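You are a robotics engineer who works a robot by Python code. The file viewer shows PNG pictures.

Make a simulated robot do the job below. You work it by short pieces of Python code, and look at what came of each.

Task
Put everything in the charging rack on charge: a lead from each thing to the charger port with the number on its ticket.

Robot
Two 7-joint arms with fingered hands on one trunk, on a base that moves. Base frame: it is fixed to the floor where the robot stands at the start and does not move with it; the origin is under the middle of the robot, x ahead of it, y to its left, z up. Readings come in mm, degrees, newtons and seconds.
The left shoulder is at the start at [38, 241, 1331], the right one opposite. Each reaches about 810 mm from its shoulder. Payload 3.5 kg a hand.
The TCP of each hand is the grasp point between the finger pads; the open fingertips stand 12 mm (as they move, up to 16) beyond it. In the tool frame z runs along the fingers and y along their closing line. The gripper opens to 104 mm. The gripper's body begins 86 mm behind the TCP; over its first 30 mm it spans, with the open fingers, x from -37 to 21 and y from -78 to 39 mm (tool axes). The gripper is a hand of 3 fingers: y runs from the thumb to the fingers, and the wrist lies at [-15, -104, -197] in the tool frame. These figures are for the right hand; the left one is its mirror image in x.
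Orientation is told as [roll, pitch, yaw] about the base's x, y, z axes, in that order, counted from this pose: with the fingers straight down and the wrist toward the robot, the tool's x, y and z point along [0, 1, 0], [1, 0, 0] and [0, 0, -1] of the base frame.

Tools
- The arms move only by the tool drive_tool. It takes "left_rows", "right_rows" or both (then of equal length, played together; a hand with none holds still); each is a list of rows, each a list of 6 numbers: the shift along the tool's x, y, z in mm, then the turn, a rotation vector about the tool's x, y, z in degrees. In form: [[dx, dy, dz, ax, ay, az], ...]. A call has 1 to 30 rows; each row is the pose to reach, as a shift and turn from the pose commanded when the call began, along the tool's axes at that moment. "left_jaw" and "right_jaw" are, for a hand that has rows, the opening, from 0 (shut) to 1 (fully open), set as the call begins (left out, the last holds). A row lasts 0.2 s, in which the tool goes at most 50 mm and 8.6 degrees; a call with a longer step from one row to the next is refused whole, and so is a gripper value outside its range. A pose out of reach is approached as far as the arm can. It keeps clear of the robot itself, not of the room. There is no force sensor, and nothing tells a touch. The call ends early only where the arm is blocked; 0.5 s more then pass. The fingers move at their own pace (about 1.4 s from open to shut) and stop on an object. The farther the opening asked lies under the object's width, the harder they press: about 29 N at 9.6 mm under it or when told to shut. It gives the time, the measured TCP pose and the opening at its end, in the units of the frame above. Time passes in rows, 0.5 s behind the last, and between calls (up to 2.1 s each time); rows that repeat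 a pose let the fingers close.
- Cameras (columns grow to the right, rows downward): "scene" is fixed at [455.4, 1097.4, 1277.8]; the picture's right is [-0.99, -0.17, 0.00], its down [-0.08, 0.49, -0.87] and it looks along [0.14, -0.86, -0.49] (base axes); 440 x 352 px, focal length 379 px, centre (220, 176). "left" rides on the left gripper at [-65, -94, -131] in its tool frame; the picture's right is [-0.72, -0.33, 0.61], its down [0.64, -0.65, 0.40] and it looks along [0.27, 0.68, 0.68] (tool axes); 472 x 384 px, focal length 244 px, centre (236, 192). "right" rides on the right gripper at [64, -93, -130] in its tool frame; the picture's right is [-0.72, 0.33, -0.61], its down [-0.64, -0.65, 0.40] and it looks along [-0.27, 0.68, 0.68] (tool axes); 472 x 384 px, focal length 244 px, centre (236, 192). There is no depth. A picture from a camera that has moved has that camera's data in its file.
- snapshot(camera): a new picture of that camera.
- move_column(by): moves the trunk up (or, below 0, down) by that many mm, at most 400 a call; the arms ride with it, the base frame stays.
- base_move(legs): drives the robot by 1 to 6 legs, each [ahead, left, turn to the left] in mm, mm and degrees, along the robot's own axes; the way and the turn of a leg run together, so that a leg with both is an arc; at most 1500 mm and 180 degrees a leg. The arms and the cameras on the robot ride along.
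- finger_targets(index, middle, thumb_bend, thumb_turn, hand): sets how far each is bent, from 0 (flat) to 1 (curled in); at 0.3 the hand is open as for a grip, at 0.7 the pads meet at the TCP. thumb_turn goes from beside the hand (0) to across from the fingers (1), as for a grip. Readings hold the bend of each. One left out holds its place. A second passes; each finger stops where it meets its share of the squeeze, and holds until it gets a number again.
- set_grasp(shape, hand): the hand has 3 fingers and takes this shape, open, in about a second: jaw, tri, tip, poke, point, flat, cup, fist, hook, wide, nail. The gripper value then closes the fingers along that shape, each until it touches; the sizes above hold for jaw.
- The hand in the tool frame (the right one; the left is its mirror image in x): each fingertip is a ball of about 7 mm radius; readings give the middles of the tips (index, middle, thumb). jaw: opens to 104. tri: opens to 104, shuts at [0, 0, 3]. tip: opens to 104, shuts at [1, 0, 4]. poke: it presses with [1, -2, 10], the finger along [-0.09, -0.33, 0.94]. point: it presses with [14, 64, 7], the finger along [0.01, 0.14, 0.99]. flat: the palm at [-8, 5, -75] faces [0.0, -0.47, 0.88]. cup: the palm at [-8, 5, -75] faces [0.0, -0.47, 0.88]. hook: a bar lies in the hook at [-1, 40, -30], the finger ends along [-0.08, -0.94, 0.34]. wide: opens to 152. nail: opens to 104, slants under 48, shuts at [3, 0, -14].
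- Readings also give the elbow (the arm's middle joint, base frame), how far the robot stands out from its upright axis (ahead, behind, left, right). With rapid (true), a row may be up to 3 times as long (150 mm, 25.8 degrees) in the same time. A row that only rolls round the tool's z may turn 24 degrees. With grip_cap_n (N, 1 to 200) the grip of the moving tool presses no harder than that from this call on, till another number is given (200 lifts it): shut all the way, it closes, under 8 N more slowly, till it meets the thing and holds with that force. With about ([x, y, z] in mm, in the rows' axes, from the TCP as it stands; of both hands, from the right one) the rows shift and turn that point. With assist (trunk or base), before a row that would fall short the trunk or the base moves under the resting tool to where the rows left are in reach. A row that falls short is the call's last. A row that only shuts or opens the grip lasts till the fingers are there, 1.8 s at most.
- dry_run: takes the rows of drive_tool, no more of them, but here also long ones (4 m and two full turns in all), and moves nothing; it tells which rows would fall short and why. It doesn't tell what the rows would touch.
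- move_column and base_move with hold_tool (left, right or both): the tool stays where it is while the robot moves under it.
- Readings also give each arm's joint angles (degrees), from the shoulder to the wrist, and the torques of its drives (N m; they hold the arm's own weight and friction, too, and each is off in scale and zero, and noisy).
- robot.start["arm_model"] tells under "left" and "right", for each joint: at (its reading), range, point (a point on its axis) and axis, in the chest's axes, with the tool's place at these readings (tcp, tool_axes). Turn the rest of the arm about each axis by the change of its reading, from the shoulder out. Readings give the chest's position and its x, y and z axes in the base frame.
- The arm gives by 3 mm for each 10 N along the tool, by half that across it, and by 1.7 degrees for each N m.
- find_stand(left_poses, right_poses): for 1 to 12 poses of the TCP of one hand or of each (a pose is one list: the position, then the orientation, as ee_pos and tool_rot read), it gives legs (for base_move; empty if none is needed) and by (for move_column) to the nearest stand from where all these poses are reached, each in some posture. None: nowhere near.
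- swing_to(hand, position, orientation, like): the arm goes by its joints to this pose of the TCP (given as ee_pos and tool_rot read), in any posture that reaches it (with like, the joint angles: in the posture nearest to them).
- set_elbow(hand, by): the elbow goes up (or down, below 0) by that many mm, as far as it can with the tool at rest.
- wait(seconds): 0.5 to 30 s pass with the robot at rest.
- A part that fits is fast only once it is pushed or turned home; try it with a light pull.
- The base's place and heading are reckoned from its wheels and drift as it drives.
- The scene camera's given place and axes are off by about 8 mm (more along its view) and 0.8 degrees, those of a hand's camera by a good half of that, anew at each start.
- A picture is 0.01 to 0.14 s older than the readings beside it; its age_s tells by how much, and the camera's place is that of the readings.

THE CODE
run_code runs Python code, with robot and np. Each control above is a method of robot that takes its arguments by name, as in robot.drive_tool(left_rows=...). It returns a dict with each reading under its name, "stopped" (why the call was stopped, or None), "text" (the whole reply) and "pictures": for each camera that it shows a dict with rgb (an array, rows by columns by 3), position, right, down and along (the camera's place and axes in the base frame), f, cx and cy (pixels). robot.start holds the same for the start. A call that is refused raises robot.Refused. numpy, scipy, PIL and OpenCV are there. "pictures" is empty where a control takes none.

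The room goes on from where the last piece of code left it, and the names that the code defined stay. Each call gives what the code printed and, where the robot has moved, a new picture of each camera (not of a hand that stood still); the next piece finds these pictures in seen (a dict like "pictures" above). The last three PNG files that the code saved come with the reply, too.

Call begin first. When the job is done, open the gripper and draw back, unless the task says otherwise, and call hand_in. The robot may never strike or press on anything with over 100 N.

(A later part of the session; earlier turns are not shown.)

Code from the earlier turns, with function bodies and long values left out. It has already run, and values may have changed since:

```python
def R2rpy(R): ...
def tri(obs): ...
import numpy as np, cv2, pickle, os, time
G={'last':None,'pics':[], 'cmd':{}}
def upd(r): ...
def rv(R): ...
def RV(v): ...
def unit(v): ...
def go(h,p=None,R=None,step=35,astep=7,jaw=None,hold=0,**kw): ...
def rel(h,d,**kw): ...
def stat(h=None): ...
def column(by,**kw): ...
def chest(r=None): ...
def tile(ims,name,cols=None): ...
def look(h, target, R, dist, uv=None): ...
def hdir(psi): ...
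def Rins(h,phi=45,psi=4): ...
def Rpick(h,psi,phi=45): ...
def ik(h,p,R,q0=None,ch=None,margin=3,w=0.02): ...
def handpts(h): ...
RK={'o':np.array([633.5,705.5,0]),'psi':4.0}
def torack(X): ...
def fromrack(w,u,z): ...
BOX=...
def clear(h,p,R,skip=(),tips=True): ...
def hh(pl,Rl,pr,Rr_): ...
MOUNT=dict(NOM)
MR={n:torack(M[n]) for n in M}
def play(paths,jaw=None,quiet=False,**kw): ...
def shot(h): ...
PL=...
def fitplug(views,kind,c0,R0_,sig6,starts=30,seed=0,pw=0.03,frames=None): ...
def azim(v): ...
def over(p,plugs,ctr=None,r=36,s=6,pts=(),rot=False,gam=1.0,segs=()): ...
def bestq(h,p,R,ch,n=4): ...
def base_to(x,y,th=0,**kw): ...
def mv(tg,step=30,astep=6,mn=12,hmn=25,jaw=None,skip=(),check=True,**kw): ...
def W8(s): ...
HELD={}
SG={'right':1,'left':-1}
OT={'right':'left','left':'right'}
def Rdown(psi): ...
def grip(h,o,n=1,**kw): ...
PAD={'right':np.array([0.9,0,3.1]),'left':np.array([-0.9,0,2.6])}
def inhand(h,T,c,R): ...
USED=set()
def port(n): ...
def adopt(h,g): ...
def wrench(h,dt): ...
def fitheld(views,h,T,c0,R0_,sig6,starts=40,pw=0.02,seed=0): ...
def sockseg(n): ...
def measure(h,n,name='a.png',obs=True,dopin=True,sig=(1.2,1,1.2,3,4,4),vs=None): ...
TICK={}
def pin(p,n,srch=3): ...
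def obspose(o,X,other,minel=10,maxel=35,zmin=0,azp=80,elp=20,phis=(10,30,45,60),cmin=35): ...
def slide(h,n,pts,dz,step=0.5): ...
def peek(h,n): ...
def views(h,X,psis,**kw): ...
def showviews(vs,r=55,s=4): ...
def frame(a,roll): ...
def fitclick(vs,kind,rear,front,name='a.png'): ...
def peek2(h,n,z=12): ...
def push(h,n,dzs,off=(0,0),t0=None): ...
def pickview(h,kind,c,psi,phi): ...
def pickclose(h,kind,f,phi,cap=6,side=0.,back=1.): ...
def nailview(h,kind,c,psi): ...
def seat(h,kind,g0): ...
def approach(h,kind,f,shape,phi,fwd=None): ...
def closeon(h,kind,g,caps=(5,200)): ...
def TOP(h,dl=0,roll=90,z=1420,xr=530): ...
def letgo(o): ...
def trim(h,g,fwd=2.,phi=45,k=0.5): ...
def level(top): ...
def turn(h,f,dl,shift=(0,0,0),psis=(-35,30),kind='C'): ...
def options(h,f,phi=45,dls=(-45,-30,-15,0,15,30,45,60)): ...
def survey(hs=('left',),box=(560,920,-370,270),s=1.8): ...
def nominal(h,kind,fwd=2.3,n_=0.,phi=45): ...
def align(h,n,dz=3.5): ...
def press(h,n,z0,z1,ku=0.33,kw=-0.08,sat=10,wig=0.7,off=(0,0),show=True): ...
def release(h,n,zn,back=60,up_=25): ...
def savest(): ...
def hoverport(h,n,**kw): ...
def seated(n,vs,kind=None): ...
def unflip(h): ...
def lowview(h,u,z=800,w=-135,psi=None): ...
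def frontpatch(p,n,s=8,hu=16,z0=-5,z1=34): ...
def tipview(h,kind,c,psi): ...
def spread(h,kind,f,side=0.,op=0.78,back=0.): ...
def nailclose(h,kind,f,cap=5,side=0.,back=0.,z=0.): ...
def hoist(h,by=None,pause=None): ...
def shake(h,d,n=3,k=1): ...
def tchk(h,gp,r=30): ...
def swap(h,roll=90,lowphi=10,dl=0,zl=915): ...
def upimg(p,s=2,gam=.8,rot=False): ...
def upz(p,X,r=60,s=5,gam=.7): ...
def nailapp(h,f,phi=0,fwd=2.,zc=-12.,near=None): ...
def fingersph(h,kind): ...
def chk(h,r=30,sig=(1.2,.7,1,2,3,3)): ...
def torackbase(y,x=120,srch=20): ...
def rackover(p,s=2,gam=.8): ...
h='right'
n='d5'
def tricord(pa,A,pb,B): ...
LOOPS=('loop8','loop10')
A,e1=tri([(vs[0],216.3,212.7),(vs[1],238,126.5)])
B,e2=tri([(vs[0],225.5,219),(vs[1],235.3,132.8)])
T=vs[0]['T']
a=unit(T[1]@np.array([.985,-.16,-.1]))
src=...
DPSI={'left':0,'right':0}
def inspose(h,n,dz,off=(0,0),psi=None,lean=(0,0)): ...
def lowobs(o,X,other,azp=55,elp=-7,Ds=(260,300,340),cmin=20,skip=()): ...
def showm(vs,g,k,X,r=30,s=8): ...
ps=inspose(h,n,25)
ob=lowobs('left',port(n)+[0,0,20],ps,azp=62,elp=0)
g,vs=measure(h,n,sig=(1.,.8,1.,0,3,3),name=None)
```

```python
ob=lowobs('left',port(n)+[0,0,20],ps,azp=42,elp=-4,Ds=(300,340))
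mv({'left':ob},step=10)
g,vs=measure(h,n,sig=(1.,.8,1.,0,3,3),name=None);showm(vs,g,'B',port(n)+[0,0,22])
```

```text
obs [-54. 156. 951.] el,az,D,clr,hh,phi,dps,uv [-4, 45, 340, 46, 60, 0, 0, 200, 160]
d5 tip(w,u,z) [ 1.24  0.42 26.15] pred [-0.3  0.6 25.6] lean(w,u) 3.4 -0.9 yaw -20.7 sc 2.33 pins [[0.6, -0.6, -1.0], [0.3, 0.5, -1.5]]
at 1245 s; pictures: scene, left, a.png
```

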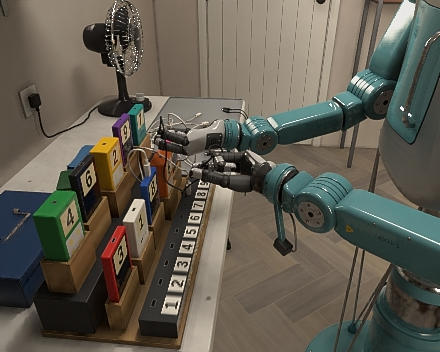

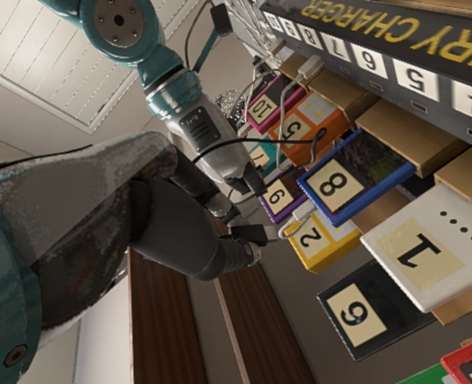

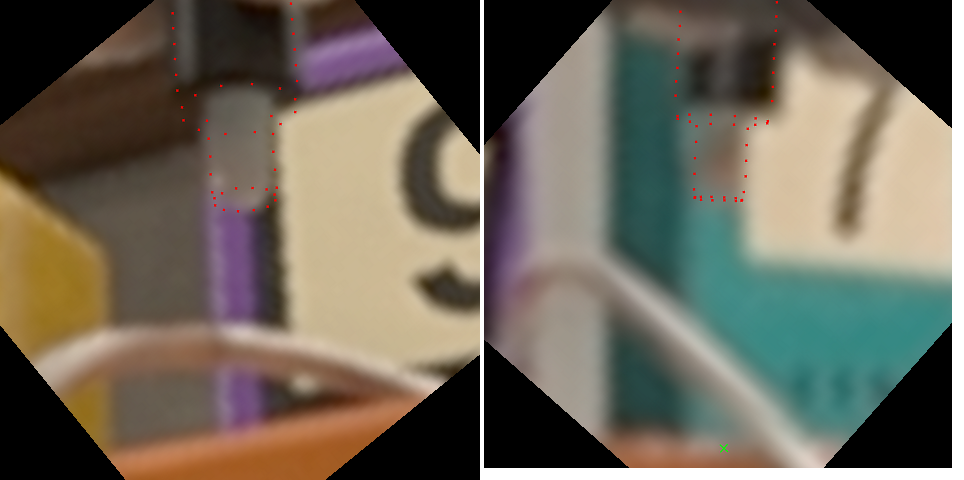

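```python
tip=g[0]+g[1][:,0]*20.8;PL['B'].update(tl=9.5,L=24.6);g=(tip-g[1][:,0]*21.8,g[1]);adopt(h,g)
mv({h:inspose(h,n,5)},step=3,astep=2,skip=LOOPS+('front',),mn=0)
g,vs=measure(h,n,sig=(.7,.7,.7,0,2,2),name=None);showm(vs,g,'B',port(n)+[0,0,12])
```

```text
no pin in right
no pin in left
d5 tip(w,u,z) [-1.55 -0.66  6.22] pred [0.  0.2 5.3] lean(w,u) -2.3 -2.6 yaw -20.3 sc 2.31 pins [[0.0], [0.0]]
at 1247 s; pictures: scene, right, a.png
```

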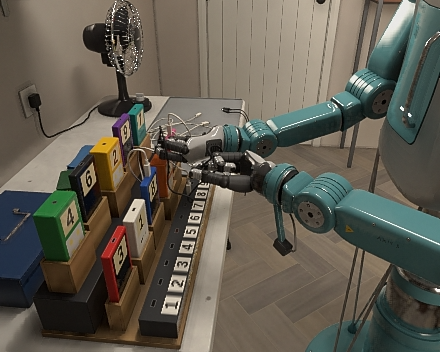

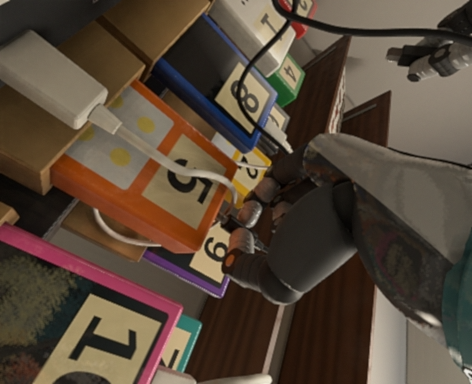

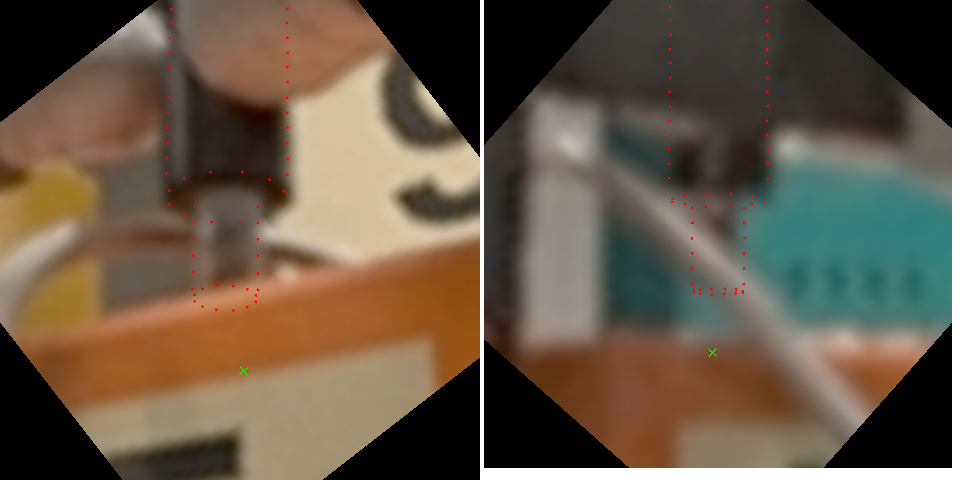

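```python
src='''
LASTPIN={}
_pin0=pin
def pin(p,n,srch=3):
    q=_pin0(p,n,srch)
    if 'pinshift' in q: LASTPIN[(p['cam'],n)]=q['pinshift'];return q
    if (p['cam'],n) in LASTPIN and 'pinshift' not in p:
        sh=LASTPIN[(p['cam'],n)];q=dict(p);q['position']=p['position']+sh;q['pinshift']=sh
    return q
'''
open('/workdir/lib28.py','a').write(src);exec(src)
LASTPIN[('right','d5')]=np.array([.6,-.6,-1.]);LASTPIN[('left','d5')]=np.array([.3,.5,-1.5])
g,vs=measure(h,n,sig=(.7,.7,.7,0,2,2),name=None,vs=vs);adopt(h,g)
ims=press(h,n,1.5,-5,ku=0.2,kw=0);tile(ims,'a.png')
```

```text
no pin in right
no pin in left
d5 tip(w,u,z) [-0.27 -0.62  5.06] pred [0.  0.2 5.3] lean(w,u) -1.4 -3.5 yaw -20.3 sc 2.34 pins [[0.6, -0.6, -1.0], [0.3, 0.5, -1.5]]
dz -5 err [-0.4  1.   1.9] F [-2.  1.  4.]
at 1251 s; pictures: scene, right, a.png
```

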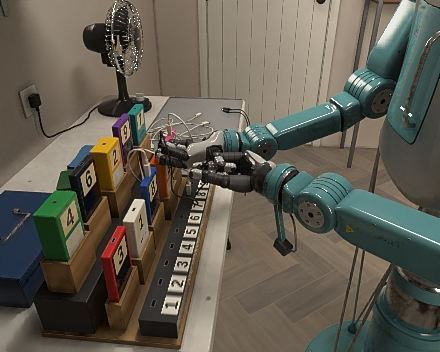

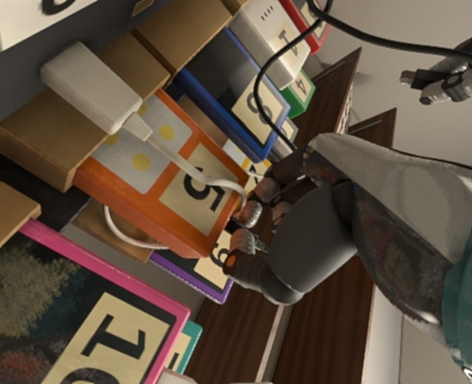

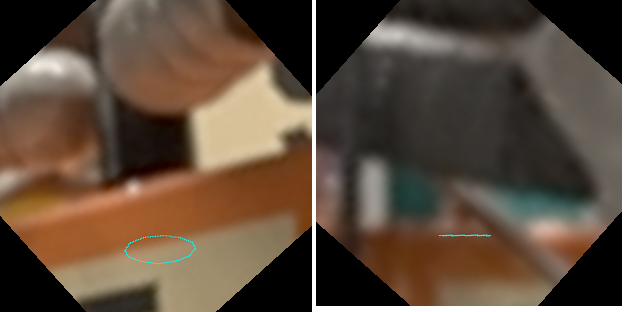

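```python
v0=shot('left');rel('left',[10,0,-28],step=8);v1=shot('left')
X=port(n)+[0,0,8]
tile([over(v,[],X,r=r,s=s,rot=True,gam=.6,segs=sockseg(n)) for v,r,s in ((shot('right'),36,8),(v0,24,12),(v1,24,12))],'a.png');print(G['last']['right_fingertips'][0::2])
```

```text
[[4.9, 6.3, -12.9], [2.7, -11.7, -14.9]]
at 1252 s; pictures: scene, left, a.png
```

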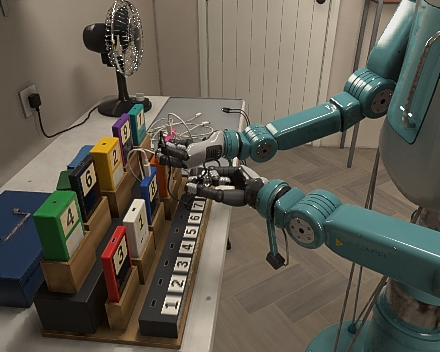

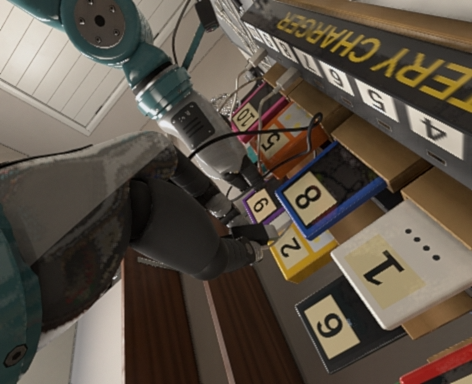

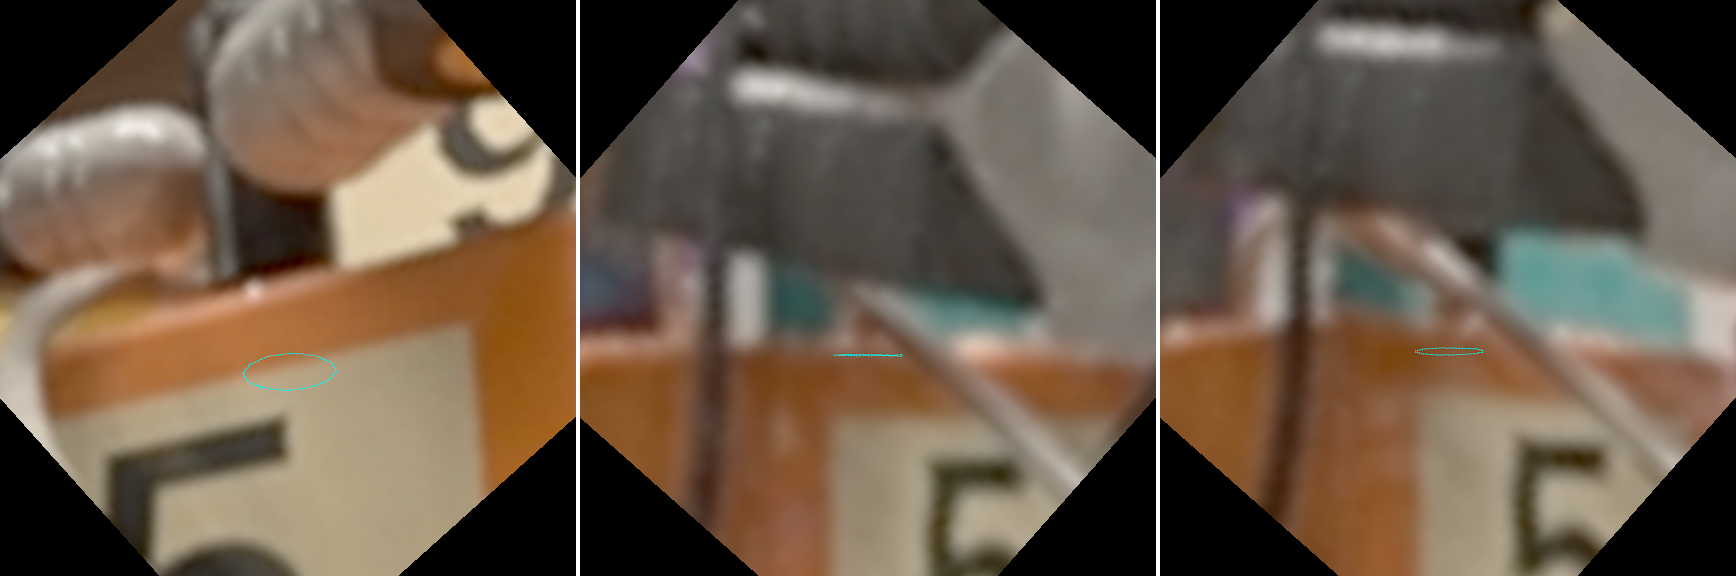

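```python
def peek3(h,n,z=8): 
    X=port(n)+[0,0,z];return [over(shot(k),[],X,r=r,s=s,rot=True,gam=.6,segs=sockseg(n)) for k,r,s in ((h,36,6),(OT[h],24,9))]
press(h,n,-5,-10,ku=0.2,kw=0,show=False);ims=peek3(h,n);tile(ims,'a.png');print(G['last']['right_fingertips'][0::2])
```

```text
dz -10 err [-0.2  1.9  3.5] F [-3.  1.  6.]
[[4.9, 6.3, -12.9], [2.2, -12.2, -14.7]]
at 1254 s; pictures: scene, right, a.png
```

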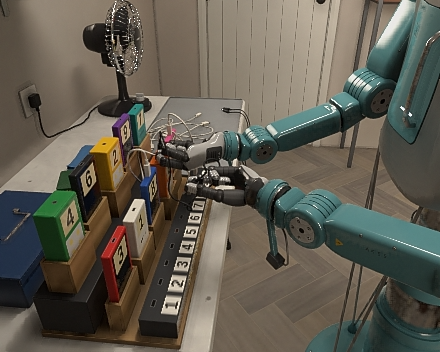

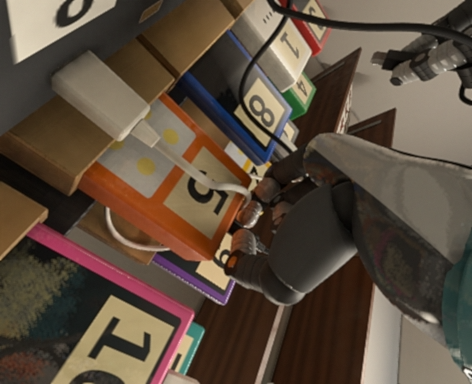

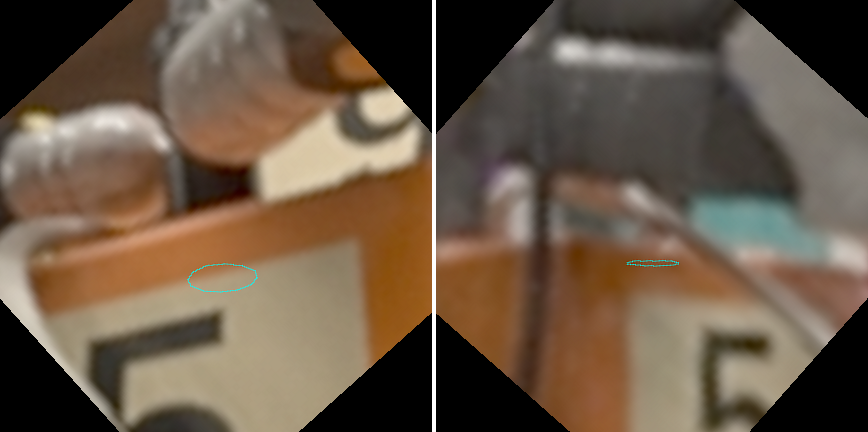

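```python
press(h,n,-10,-14,ku=0.3,kw=0,show=False);ims=peek3(h,n)
press(h,n,-14,-17.5,ku=0.3,kw=0,show=False);ims+=peek3(h,n);tile(ims,'a.png');print(G['last']['right_fingertips'][0::2])
```

```text
dz -14 err [-1.6  0.4  0.2] F [-6.  0.  4.]
dz -17.5 err [-1.3  1.6  6. ] F [-6.  2. 11.]
[[5.8, 1.9, -13.9], [1.3, -6.6, -15.8]]
at 1258 s; pictures: scene, right, a.png
```

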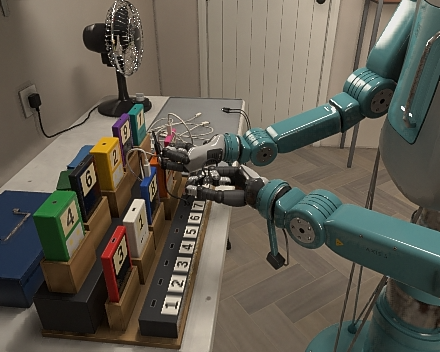

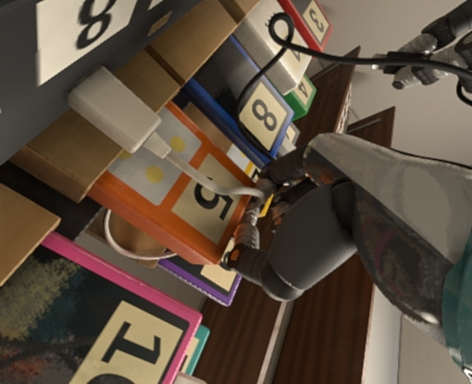

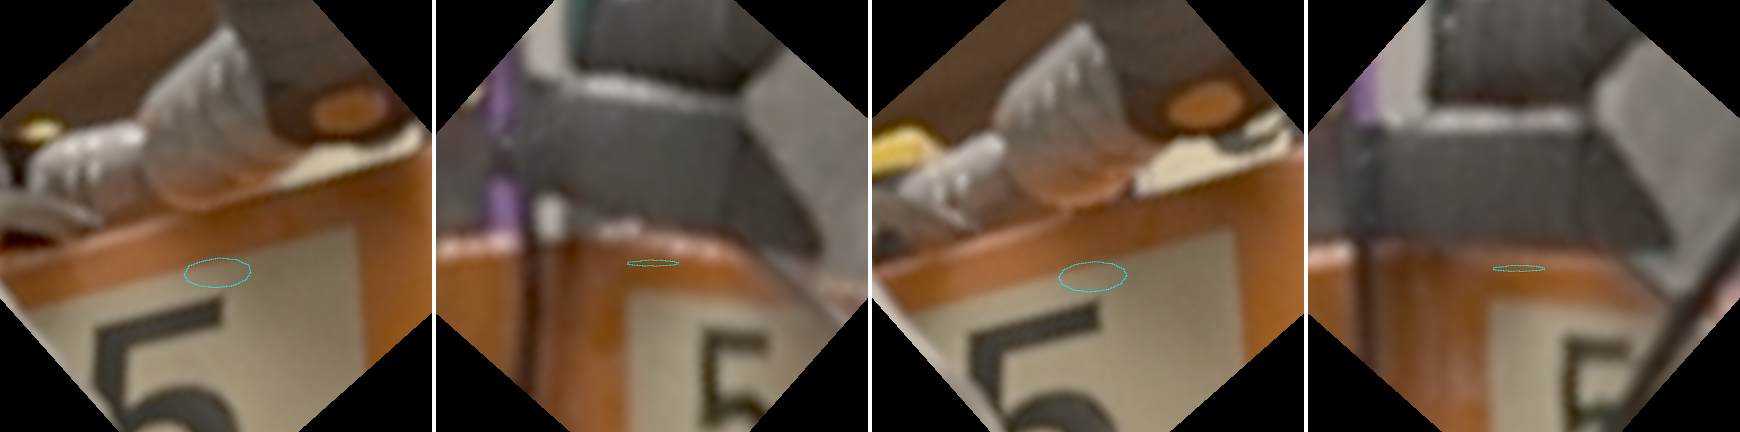

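```python
p,R=G['cmd'][h];w=hdir(RK['psi'])
mv({h:[(p+[0,0,9]-3*w,R),(p+[0,0,14]-25*w,R),(p+[0,0,45]-50*w,R)]},step=4,check=False);G['contact'][h]=False;HELD.pop(h,None)
vs=[shot(h),shot('left')];X=port(n)+[0,0,12]
tile([over(v,[('B',port(n)+[0,0,12.3],Rdown(0))],X,r=r,s=s,rot=True,gam=.6,segs=sockseg(n)) for v,r,s in zip(vs,(36,24),(8,12))],'a.png')
```

```text
at 1263 s; pictures: scene, right, a.png
```

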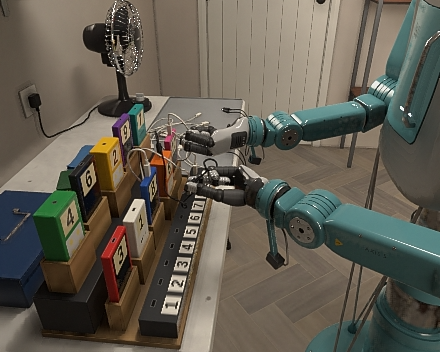

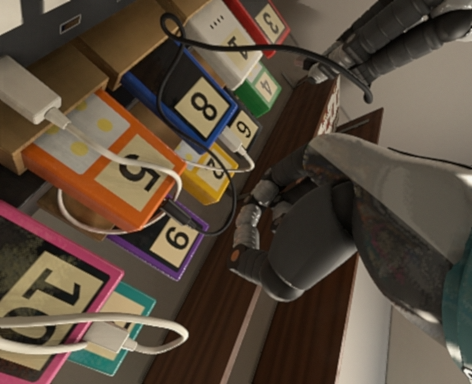

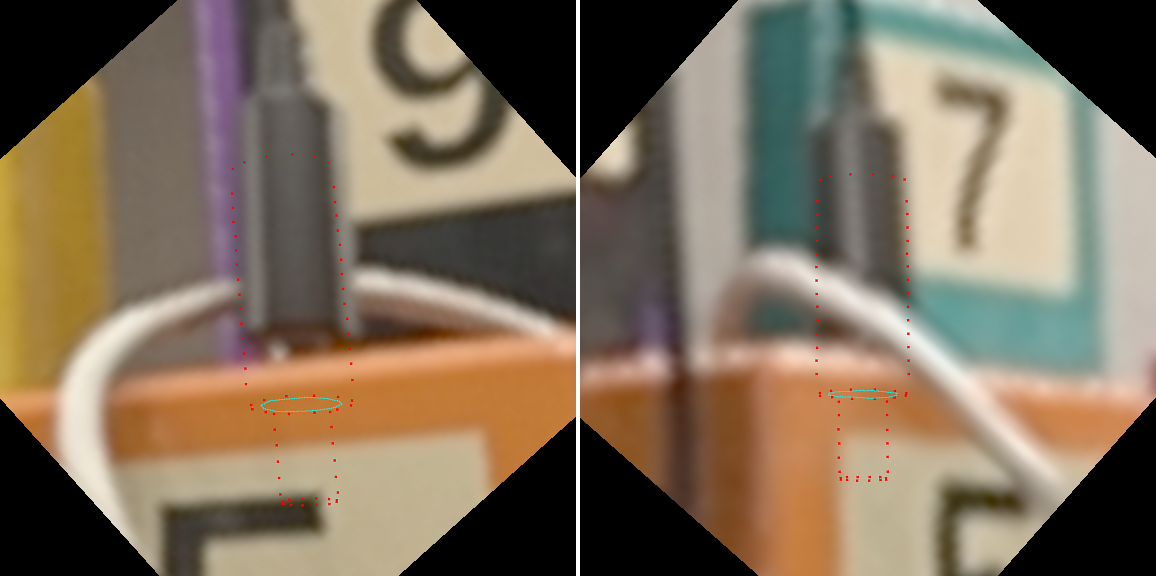

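```python
vp=[pin(v,n) for v in vs];g=fitplug(vp,'B',port(n)+[0,0,17],Rdown(RK['psi']),[2,.7,.7,0,2,2],20);print(torack(g[0])-MR[n],g[1][:,0],g[2])
R=Rins(h,45,RK['psi']-5);c=g[0]+[0,0,3];p=c-R@PAD[h]
mv({h:[(G['cmd'][h][0]+[-25,0,15],None),(p-75*R[:,2]-20*w,R)]},step=10,skip=LOOPS,mn=5)
upd(robot.set_grasp(shape='tip',hand=h));grip(h,26/104,grip_cap_n=200)
mv({h:[(p-25*w+[0,0,8],R),(p,R)]},step=6,skip=LOOPS+('front',),mn=0)
a=pin(shot(h),n);T=a['T'];g2=fitplug([a],'B',g[0],g[1],[1,.5,.5,0,1,1],10);print(inhand(h,(T[0]+a.get('pinshift',0),T[1]),g2[0],g2[1]),g2[2],a.get('pinshift'))
tile([over(a,[('B',g2[0],g2[1])],r=36,s=7,rot=True,gam=.6)]+peek3(h,n,15)[1:],'a.png')
```

```text
[ 0.2  -0.01 16.38] [ 0.    0.01 -1.  ] 2.69
{'fwd': 1.6, 'y': 0.4, 'n': 0.1, 'phi': 45.0, 'skew': 0.9, 'roll': -5.1} 2.6 [ 0.24 -0.5  -0.23]
at 1272 s; pictures: scene, right, a.png
```

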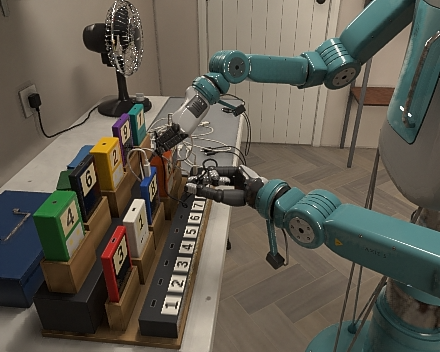

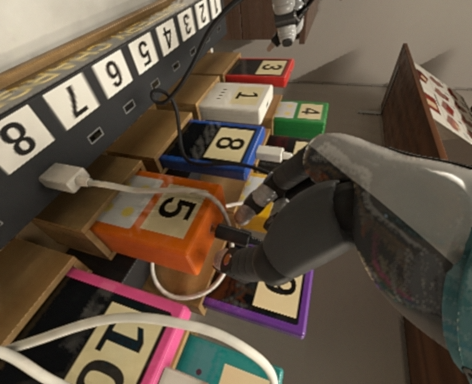

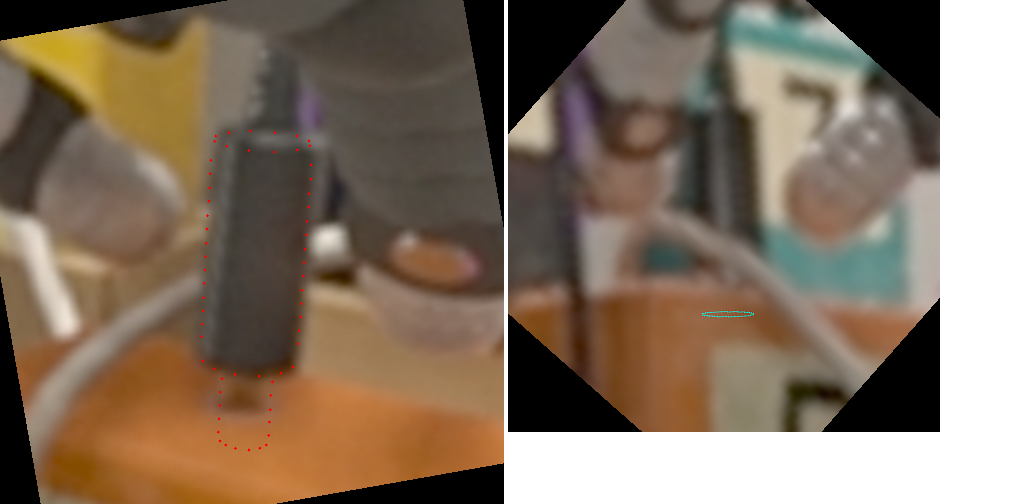

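```python
rel(h,[0,0,1.5],step=2);G['contact'][h]=True
grip(h,0.0,grip_cap_n=6);grip(h,0.0,grip_cap_n=22);p0,R=G['cmd'][h];t0=np.array(G['last'][h+'_joint torques']);ims=[]
uu=-hdir(RK['psi']+90)
for d in (6,10):
    r=go(h,p0+[0,0,-d]+uu*0.25*d,R,step=1.);print(d,'err',(G['meas'][h][0]-G['cmd'][h][0]).round(1),'F',wrench(h,np.array(r[h+'_joint torques'])-t0).round(0),r[h+'_fingertips'][0::2])
    ims.append(over(shot(h),[],port(n)+[0,0,12],r=30,s=7,rot=True,gam=.6,segs=sockseg(n)))
tile(ims,'a.png')
```

```text
6 err [0.2 1.2 4.5] F [-3.  0.  8.] [[1.1, 9.9, 4.6], [-0.5, -10.4, 3.3]]
10 err [-0.2  2.8  8.1] F [ 2.  3. 10.] [[1.1, 9.9, 4.6], [-2.2, -9.9, 2.2]]
at 1277 s; pictures: scene, right, a.png
```

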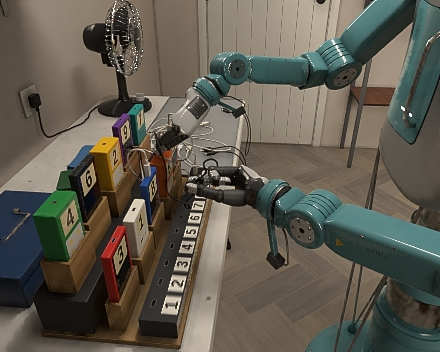

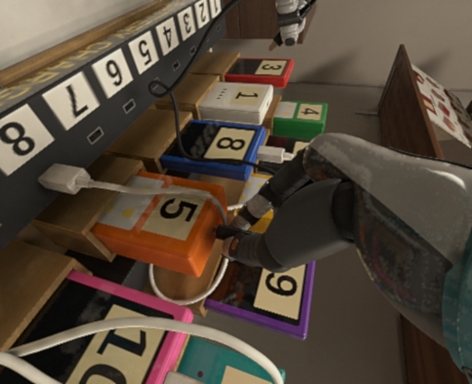

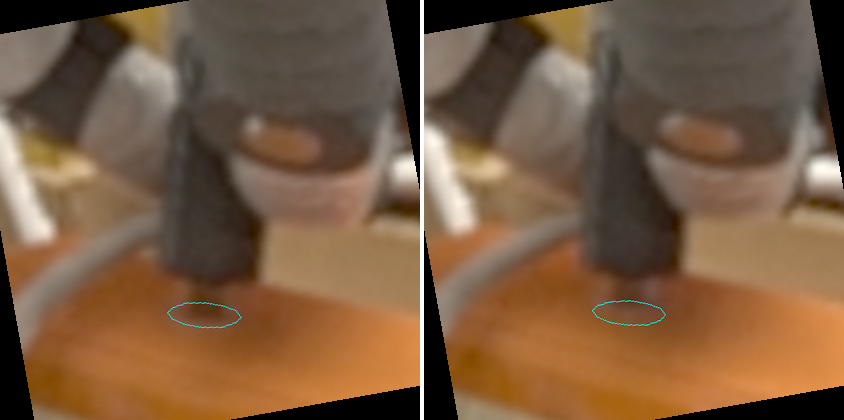

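```python
def wpress(h,p0,R,d0,d1,ku=0.33,kw=0.,wig=.8,dstep=.4):
    w=hdir(RK['psi']);uu=-hdir(RK['psi']+90);path=[];N=max(6,int((d1-d0)/dstep))
    P=lambda d:p0+[0,0,-d]+SG[h]*uu*ku*min(d,14)+w*kw*min(d,14)
    for k in range(1,N+1):
        d=d0+(d1-d0)*k/N;path.append((P(d)+wig*(w*np.cos(k*np.pi/3)+uu*np.sin(k*np.pi/3)),R))
    r=play({h:path+[(P(d1),R)]});print(d1,'err',(G['meas'][h][0]-G['cmd'][h][0]).round(1),'F',wrench(h,np.array(r[h+'_joint torques'])-t0).round(0),r[h+'_fingertips'][0::2])
    return over(shot(h),[],port(n)+[0,0,12],r=30,s=7,rot=True,gam=.6,segs=sockseg(n))
ims=[wpress(h,p0,R,10,14)];tile(ims,'a.png')
```

```text
14 err [-1.8  3.3  6.7] F [-3.  4. 12.] [[1.1, 9.9, 4.6], [-0.8, -10.3, 3.0]]
at 1280 s; pictures: scene, right, a.png
```

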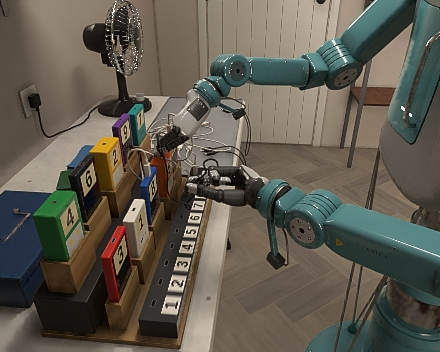

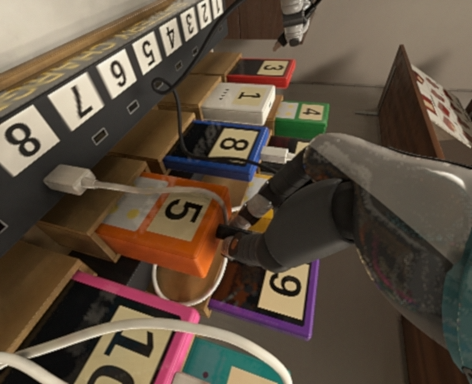

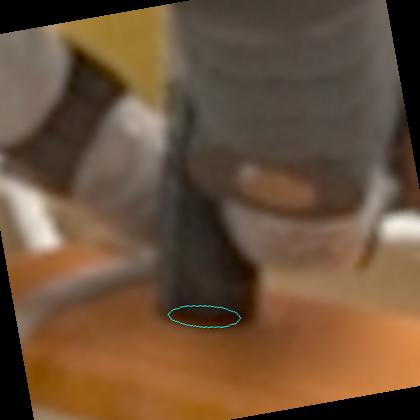

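```python
ims=[wpress(h,p0,R,14,17)]
go(h,p0+[0,0,-6.5],R,step=1.5);print('unloaded',(G['meas'][h][0]-G['cmd'][h][0]).round(1))
grip(h,26/104,grip_cap_n=200);G['contact'][h]=False;p1=G['cmd'][h][0]
mv({h:[(p1-25*w+[0,0,12],None),(p1-65*w+[0,0,30],None)]},step=8,check=False);grip(h,0.06);USED.add('d5');savest()
vs=[pin(shot(h),n),pin(shot('left'),n)];g=seated(n,vs)
tile(ims+[over(v,[('B',g[0],g[1])],port(n)+[0,0,12],r=r,s=s,rot=True,gam=.6) for v,r,s in zip(vs,(30,21),(7,10))],'a.png')
```

```text
17 err [-0.4  4.3  9.2] F [-2.  3. 14.] [[1.1, 9.9, 4.6], [-1.5, -8.8, 3.3]]
unloaded [-0.4  0.1  1.1]
d5 seat offset (w,u,z) [ 0.7 -0.3 -0.4] 3.15
at 1288 s; pictures: scene, right, a.png
```

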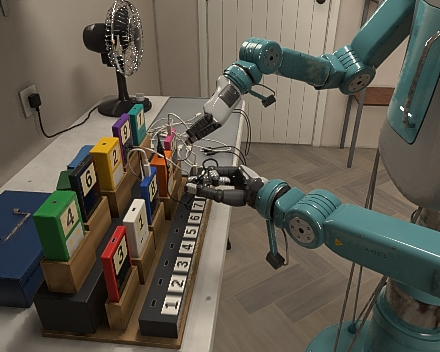

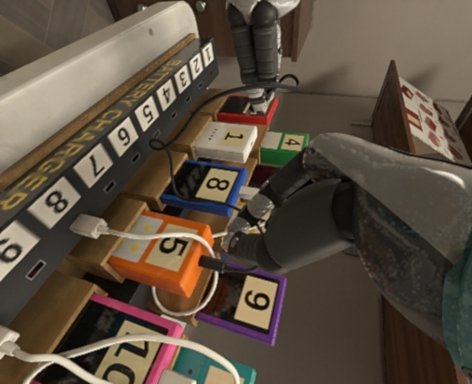

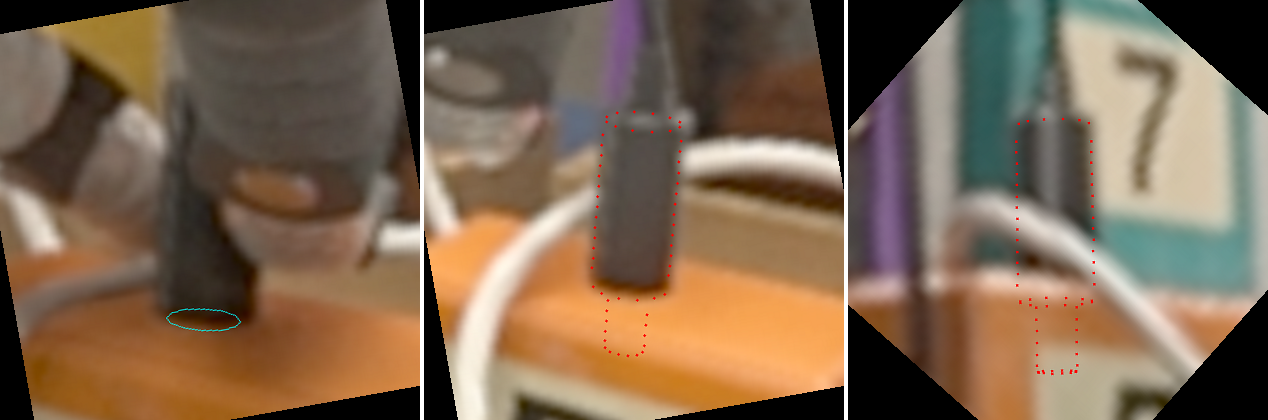

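```python
open('/workdir/notes.txt','a').write('d5 barrel home. nail grip starts it, then tip pinch regrasp + wpress to 14-17 (12-14N). one-camera fit of barrel tilt is ambiguous -> use 2 views.\n')
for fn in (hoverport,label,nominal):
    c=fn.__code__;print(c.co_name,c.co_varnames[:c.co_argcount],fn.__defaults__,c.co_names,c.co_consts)
stat();chk('left').save('a.png')
```

```text
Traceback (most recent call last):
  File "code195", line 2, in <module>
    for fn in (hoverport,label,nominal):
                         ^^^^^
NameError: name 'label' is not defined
at 1288 s; pictures: none, as the robot has not moved
```

```python
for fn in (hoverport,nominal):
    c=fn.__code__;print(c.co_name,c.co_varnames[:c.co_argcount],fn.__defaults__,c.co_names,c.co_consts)
print(list(TICK));stat();chk('left').save('a.png')
```

```text
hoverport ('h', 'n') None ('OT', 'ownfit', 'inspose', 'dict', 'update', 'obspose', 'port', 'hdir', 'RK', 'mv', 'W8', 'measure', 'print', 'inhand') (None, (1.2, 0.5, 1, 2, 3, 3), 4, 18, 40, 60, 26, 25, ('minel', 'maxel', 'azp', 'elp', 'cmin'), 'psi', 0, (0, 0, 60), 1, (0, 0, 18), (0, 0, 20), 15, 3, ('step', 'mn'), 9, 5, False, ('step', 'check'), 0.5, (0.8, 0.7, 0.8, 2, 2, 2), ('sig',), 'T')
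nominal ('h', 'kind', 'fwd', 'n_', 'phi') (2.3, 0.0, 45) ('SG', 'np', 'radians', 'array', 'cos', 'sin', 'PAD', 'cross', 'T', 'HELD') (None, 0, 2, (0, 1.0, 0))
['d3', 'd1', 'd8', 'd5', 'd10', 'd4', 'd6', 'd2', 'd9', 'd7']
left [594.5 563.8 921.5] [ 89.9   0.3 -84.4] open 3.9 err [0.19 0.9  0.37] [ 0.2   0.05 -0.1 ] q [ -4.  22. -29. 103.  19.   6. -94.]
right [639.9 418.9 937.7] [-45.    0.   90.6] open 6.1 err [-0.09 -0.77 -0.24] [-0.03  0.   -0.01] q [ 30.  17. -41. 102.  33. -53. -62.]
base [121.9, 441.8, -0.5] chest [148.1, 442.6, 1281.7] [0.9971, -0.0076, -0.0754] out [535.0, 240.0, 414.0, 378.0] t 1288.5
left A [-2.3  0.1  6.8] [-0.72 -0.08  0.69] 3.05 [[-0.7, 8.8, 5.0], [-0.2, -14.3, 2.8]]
at 1288 s; pictures: a.png
```

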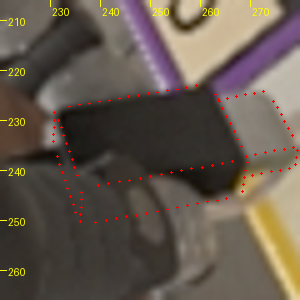

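```python
mv({'right':(G['cmd']['right'][0]+[-70,-20,20],None)},skip=LOOPS,mn=0)
mv({'left':(fromrack(-70,150,960),Rins('left',45,RK['psi']))},step=12)
h='left';n='p5';g=hoverport(h,n)
```

```text
left {'fwd': 4.2, 'y': 0.3, 'n': 2.2, 'phi': 43.3, 'skew': -4.7, 'roll': 7.1} 2.82
obs [610.16 413.42 900.38] el,az,D,clr,hh,los,phi,dps [21, 58, 320, 26, 60, 15, 30, 15]
Traceback (most recent call last):
  File "code197", line 3, in <module>
    h='left';n='p5';g=hoverport(h,n)
                      ~~~~~~~~~^^^^^
  File "code129", line 5, in hoverport
    mv({h:[(ps[0]-60*w+[0,0,60],ps[1]),(ps[0]+[0,0,18],ps[1])],o:[(ob[0]-40*w+[0,0,20],ob[1]),ob]},step=15,mn=3)
    ~~^^^^^^^^^^^^^^^^^^^^^^^^^^^^^^^^^^^^^^^^^^^^^^^^^^^^^^^^^^^^^^^^^^^^^^^^^^^^^^^^^^^^^^^^^^^^^^^^^^^^^^^^^^
Exception: clearance left (-4.0, 'loop8', 11)
at 1292 s; pictures: scene, right, left
```

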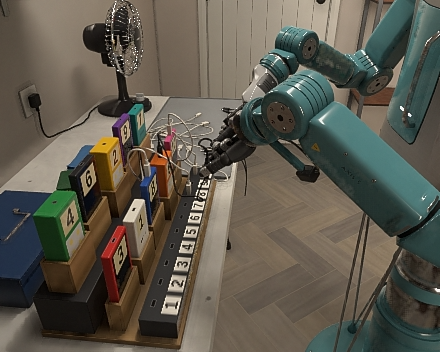

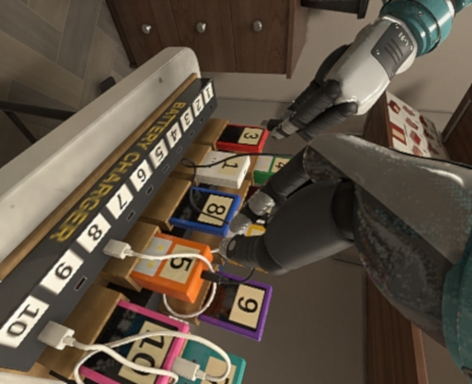

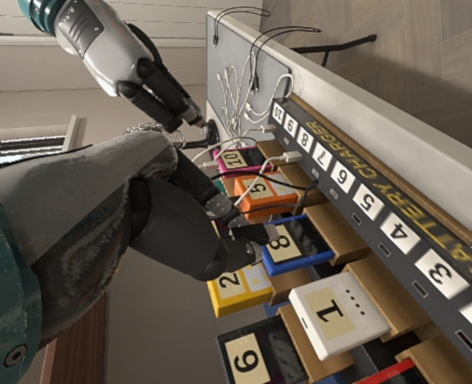

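```python
src='''
def hoverport(h,n,skip=(),azp=60,elp=26,ob=None,z1=22):
    o=OT[h];ps=inspose(h,n,4);w=hdir(RK['psi'])
    ob=ob or obspose(o,port(n),ps,minel=18,maxel=42,azp=azp,elp=elp,cmin=22)
    mv({h:[(ps[0]-60*w+[0,0,60],ps[1]),(ps[0]+[0,0,z1-4],ps[1])],o:[(ob[0]-40*w+[0,0,20],ob[1]),ob]},step=13,mn=3,skip=skip)
    mv({h:inspose(h,n,10)},step=5,check=False);W8(.5)
    g,vs=measure(h,n,sig=(.8,.7,.8,2,2,2));print(inhand(h,vs[0]['T'],g[0],g[1]));return g
def peek3(h,n,z=8): 
    X=port(n)+[0,0,z];return [over(shot(k),[],X,r=r,s=s,rot=True,gam=.6,segs=sockseg(n)) for k,r,s in ((h,36,6),(OT[h],24,9))]
def wpress(h,p0,R,d0,d1,ku=0.33,kw=0.,wig=.8,dstep=.4):
    w=hdir(RK['psi']);uu=-hdir(RK['psi']+90);path=[];N=max(6,int((d1-d0)/dstep))
    P=lambda d:p0+[0,0,-d]+SG[h]*uu*ku*min(d,14)+w*kw*min(d,14)
    for k in range(1,N+1):
        d=d0+(d1-d0)*k/N;path.append((P(d)+wig*(w*np.cos(k*np.pi/3)+uu*np.sin(k*np.pi/3)),R))
    r=play({h:path+[(P(d1),R)]});print(d1,'err',(G['meas'][h][0]-G['cmd'][h][0]).round(1),'F',wrench(h,np.array(r[h+'_joint torques'])-t0).round(0),r[h+'_fingertips'][0::2])
    return over(shot(h),[],port(n)+[0,0,12],r=30,s=7,rot=True,gam=.6,segs=sockseg(n))
'''
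open('/workdir/lib29.py','w').write(src);exec(src)
BOX['loop8']=([-5,285,790],[110,330,920]);BOX['arch8']=([48,195,900],[110,260,975]);BOX['d5plug']=([48,296,890],[60,309,950]);LOOPS=('loop8','loop10','arch8')
g=hoverport(h,n)
```

```text
obs [610.16 413.42 900.38] el,az,D,clr,hh,los,phi,dps [21, 58, 320, 26, 60, 15, 30, 15]
no pin in left
p5 tip(w,u,z) [-0.46  0.12  9.54] pred [0.4 0.3 9.8] lean(w,u) -1.3 0.1 yaw -0.4 sc 2.25 pins [[0.0], [-0.2, -0.2, -0.7]]
{'fwd': 4.4, 'y': 0.1, 'n': 1.9, 'phi': 42.0, 'skew': -4.5, 'roll': 6.8}
at 1297 s; pictures: scene, right, left, a.png
```

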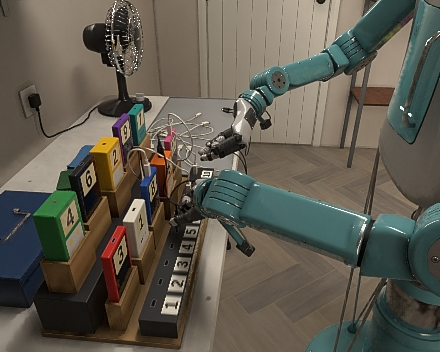

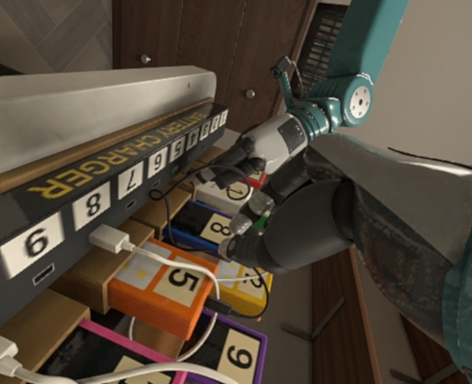

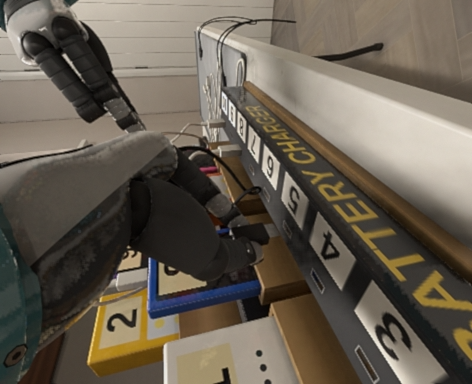

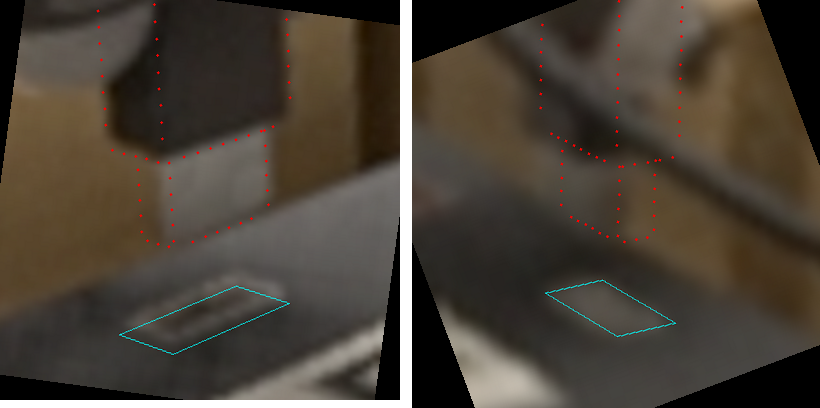

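```python
adopt(h,g);align(h,n);ims=press(h,n,1.5,-7);tile(ims,'a.png')
```

```text
no pin in left
p5 tip(w,u,z) [-0.4  -0.43  3.6 ] pred [-0.3 -0.3  3.5] lean(w,u) -0.1 -0.1 yaw 0.1 sc 2.23 pins [[0.0], [-1.3, 0.5, -0.3]]
dz -7 err [-0.7 -2.5  3.8] F [ 4. -4.  6.]
at 1303 s; pictures: scene, left, a.png
```

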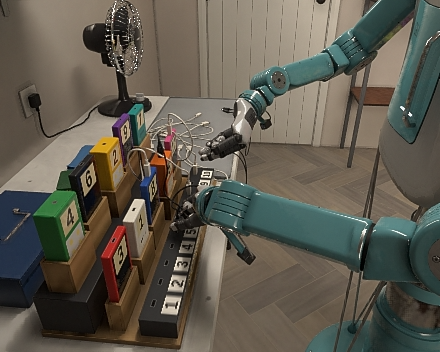

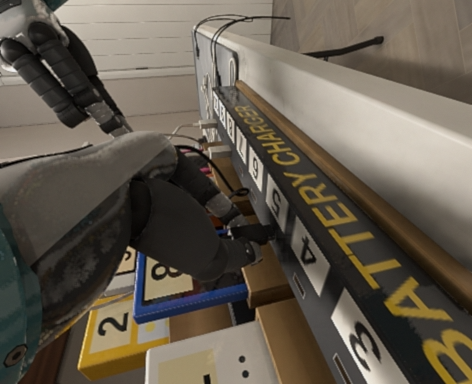

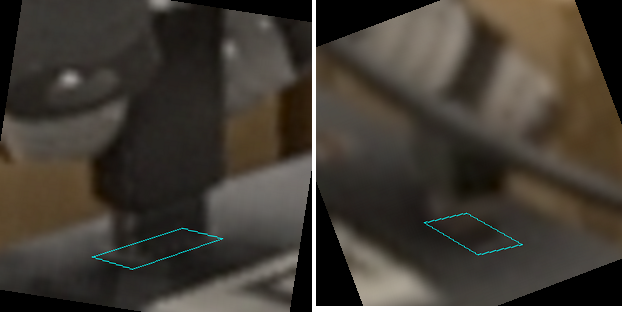

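```python
ims=press(h,n,-7,-13);ims+=press(h,n,-13,-18);tile(ims,'a.png')
```

```text
dz -13 err [ 2.5 -2.6  7.6] F [ 4. -4. 11.]
dz -18 err [ 2.8 -1.6  6.6] F [ 2. -2. 12.]
at 1308 s; pictures: scene, left, a.png
```

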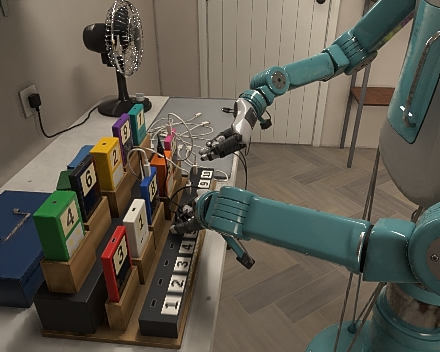

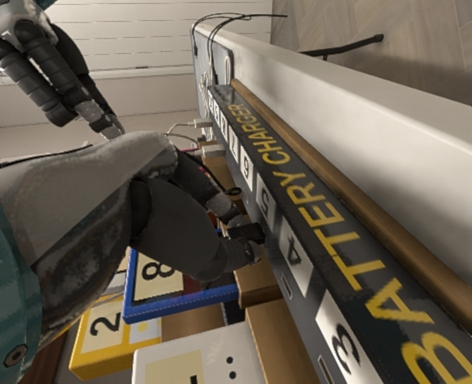

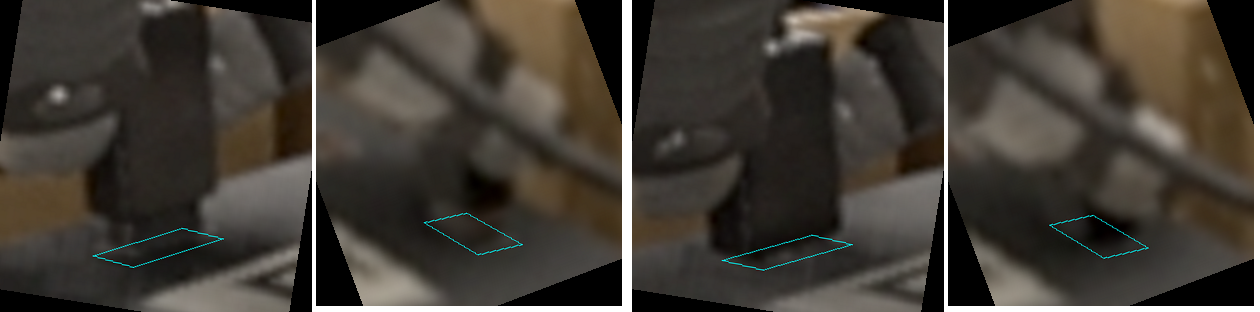

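```python
ims=press(h,n,-18,-21.5);ims+=release(h,n,-11,70,40);tile(ims,'a.png')
vs=[shot('left'),shot('right')];g=seated(n,vs);tile([frontpatch(vs[0],'p5'),frontpatch(vs[1],'p5'),frontpatch(vs[1],'p8')],'b.png')
```

```text
dz -21.5 err [ 1.9 -3.5 10.2] F [ 1. -2. 16.]
unloaded err [ 1.8 -0.4  2. ]
p5 seat offset (w,u,z) [-1.6 -0.4  1.2] 2.59
at 1317 s; pictures: scene, left, a.png, b.png
```

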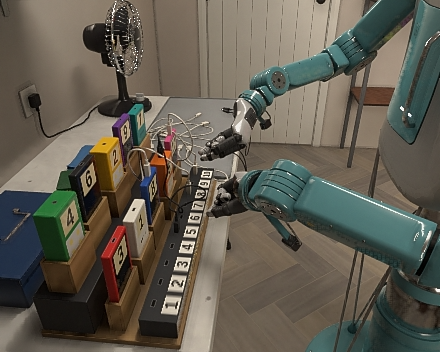

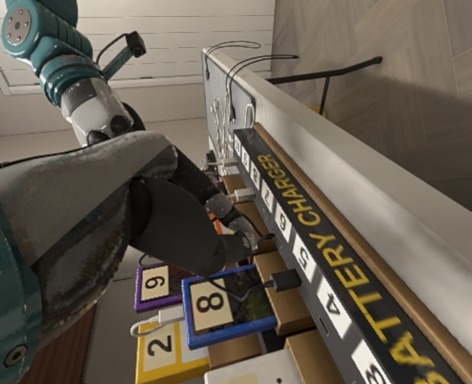

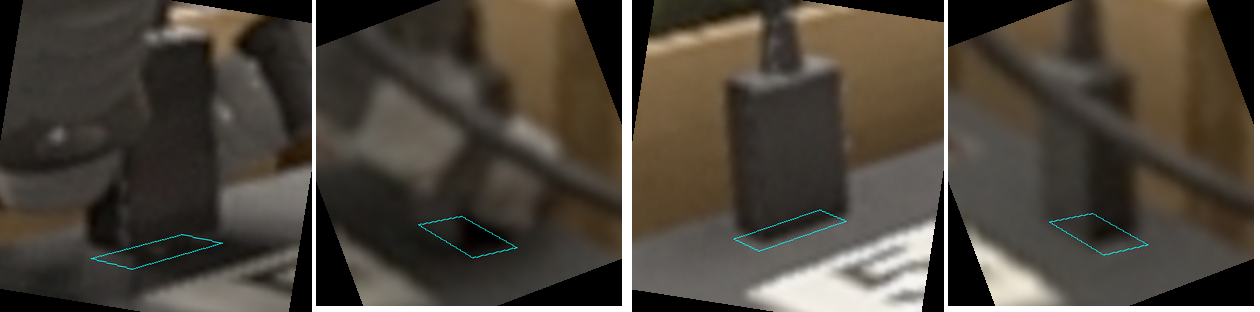

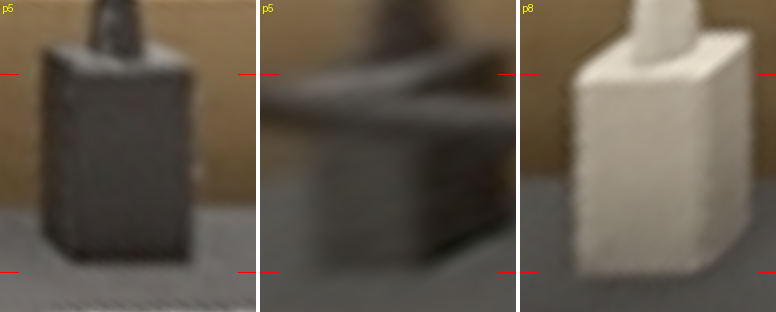

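```python
open('/workdir/notes.txt','a').write('done d5-p5.\n');BOX['p5']=([-5,175,790],[5,193,826])
mv({'left':[(G['cmd']['left'][0]+[-30,0,60],None),(np.array([600,580,1130.]),Rins('left',45,4))],'right':[(G['cmd']['right'][0]+[-30,0,60],None),(np.array([600,330,1130.]),Rins('right',45,4))]},step=20,skip=LOOPS)
vs=[shot('left'),shot('right')];tile([rackover(p) for p in vs],'c.png')
base_to(160,-20);column(-60);stat()
mv({'left':(np.array([740,60,1010.]),Rpick('left',-90,20)),'right':(np.array([700,-230,1050.]),Rpick('right',90,20))},step=25)
survey(('left','right'),box=(580,960,-330,270),s=1.9)
```

```text
left [ 637.   109.5 1070.9] [ 45.2   0.  -85.9] open 6.5 err [0. 0. 0.] [0. 0. 0.] q [ 45.  40. -28. 134.  53. -78. -40.]
right [ 636.  -139.4 1070.9] [-45.3   0.   94.2] open 5.8 err [0. 0. 0.] [0. 0. 0.] q [ 55.  45. -40. 130.  62. -67. -43.]
base [158.6, -27.6, -0.1] chest [199.8, -27.5, 1221.7] [0.9935, -0.0074, -0.1139] out [496.0, 240.0, 496.0, 515.0] t 1324.6
at 1329 s; pictures: scene, right, left, c.png, a.png, b.png
```

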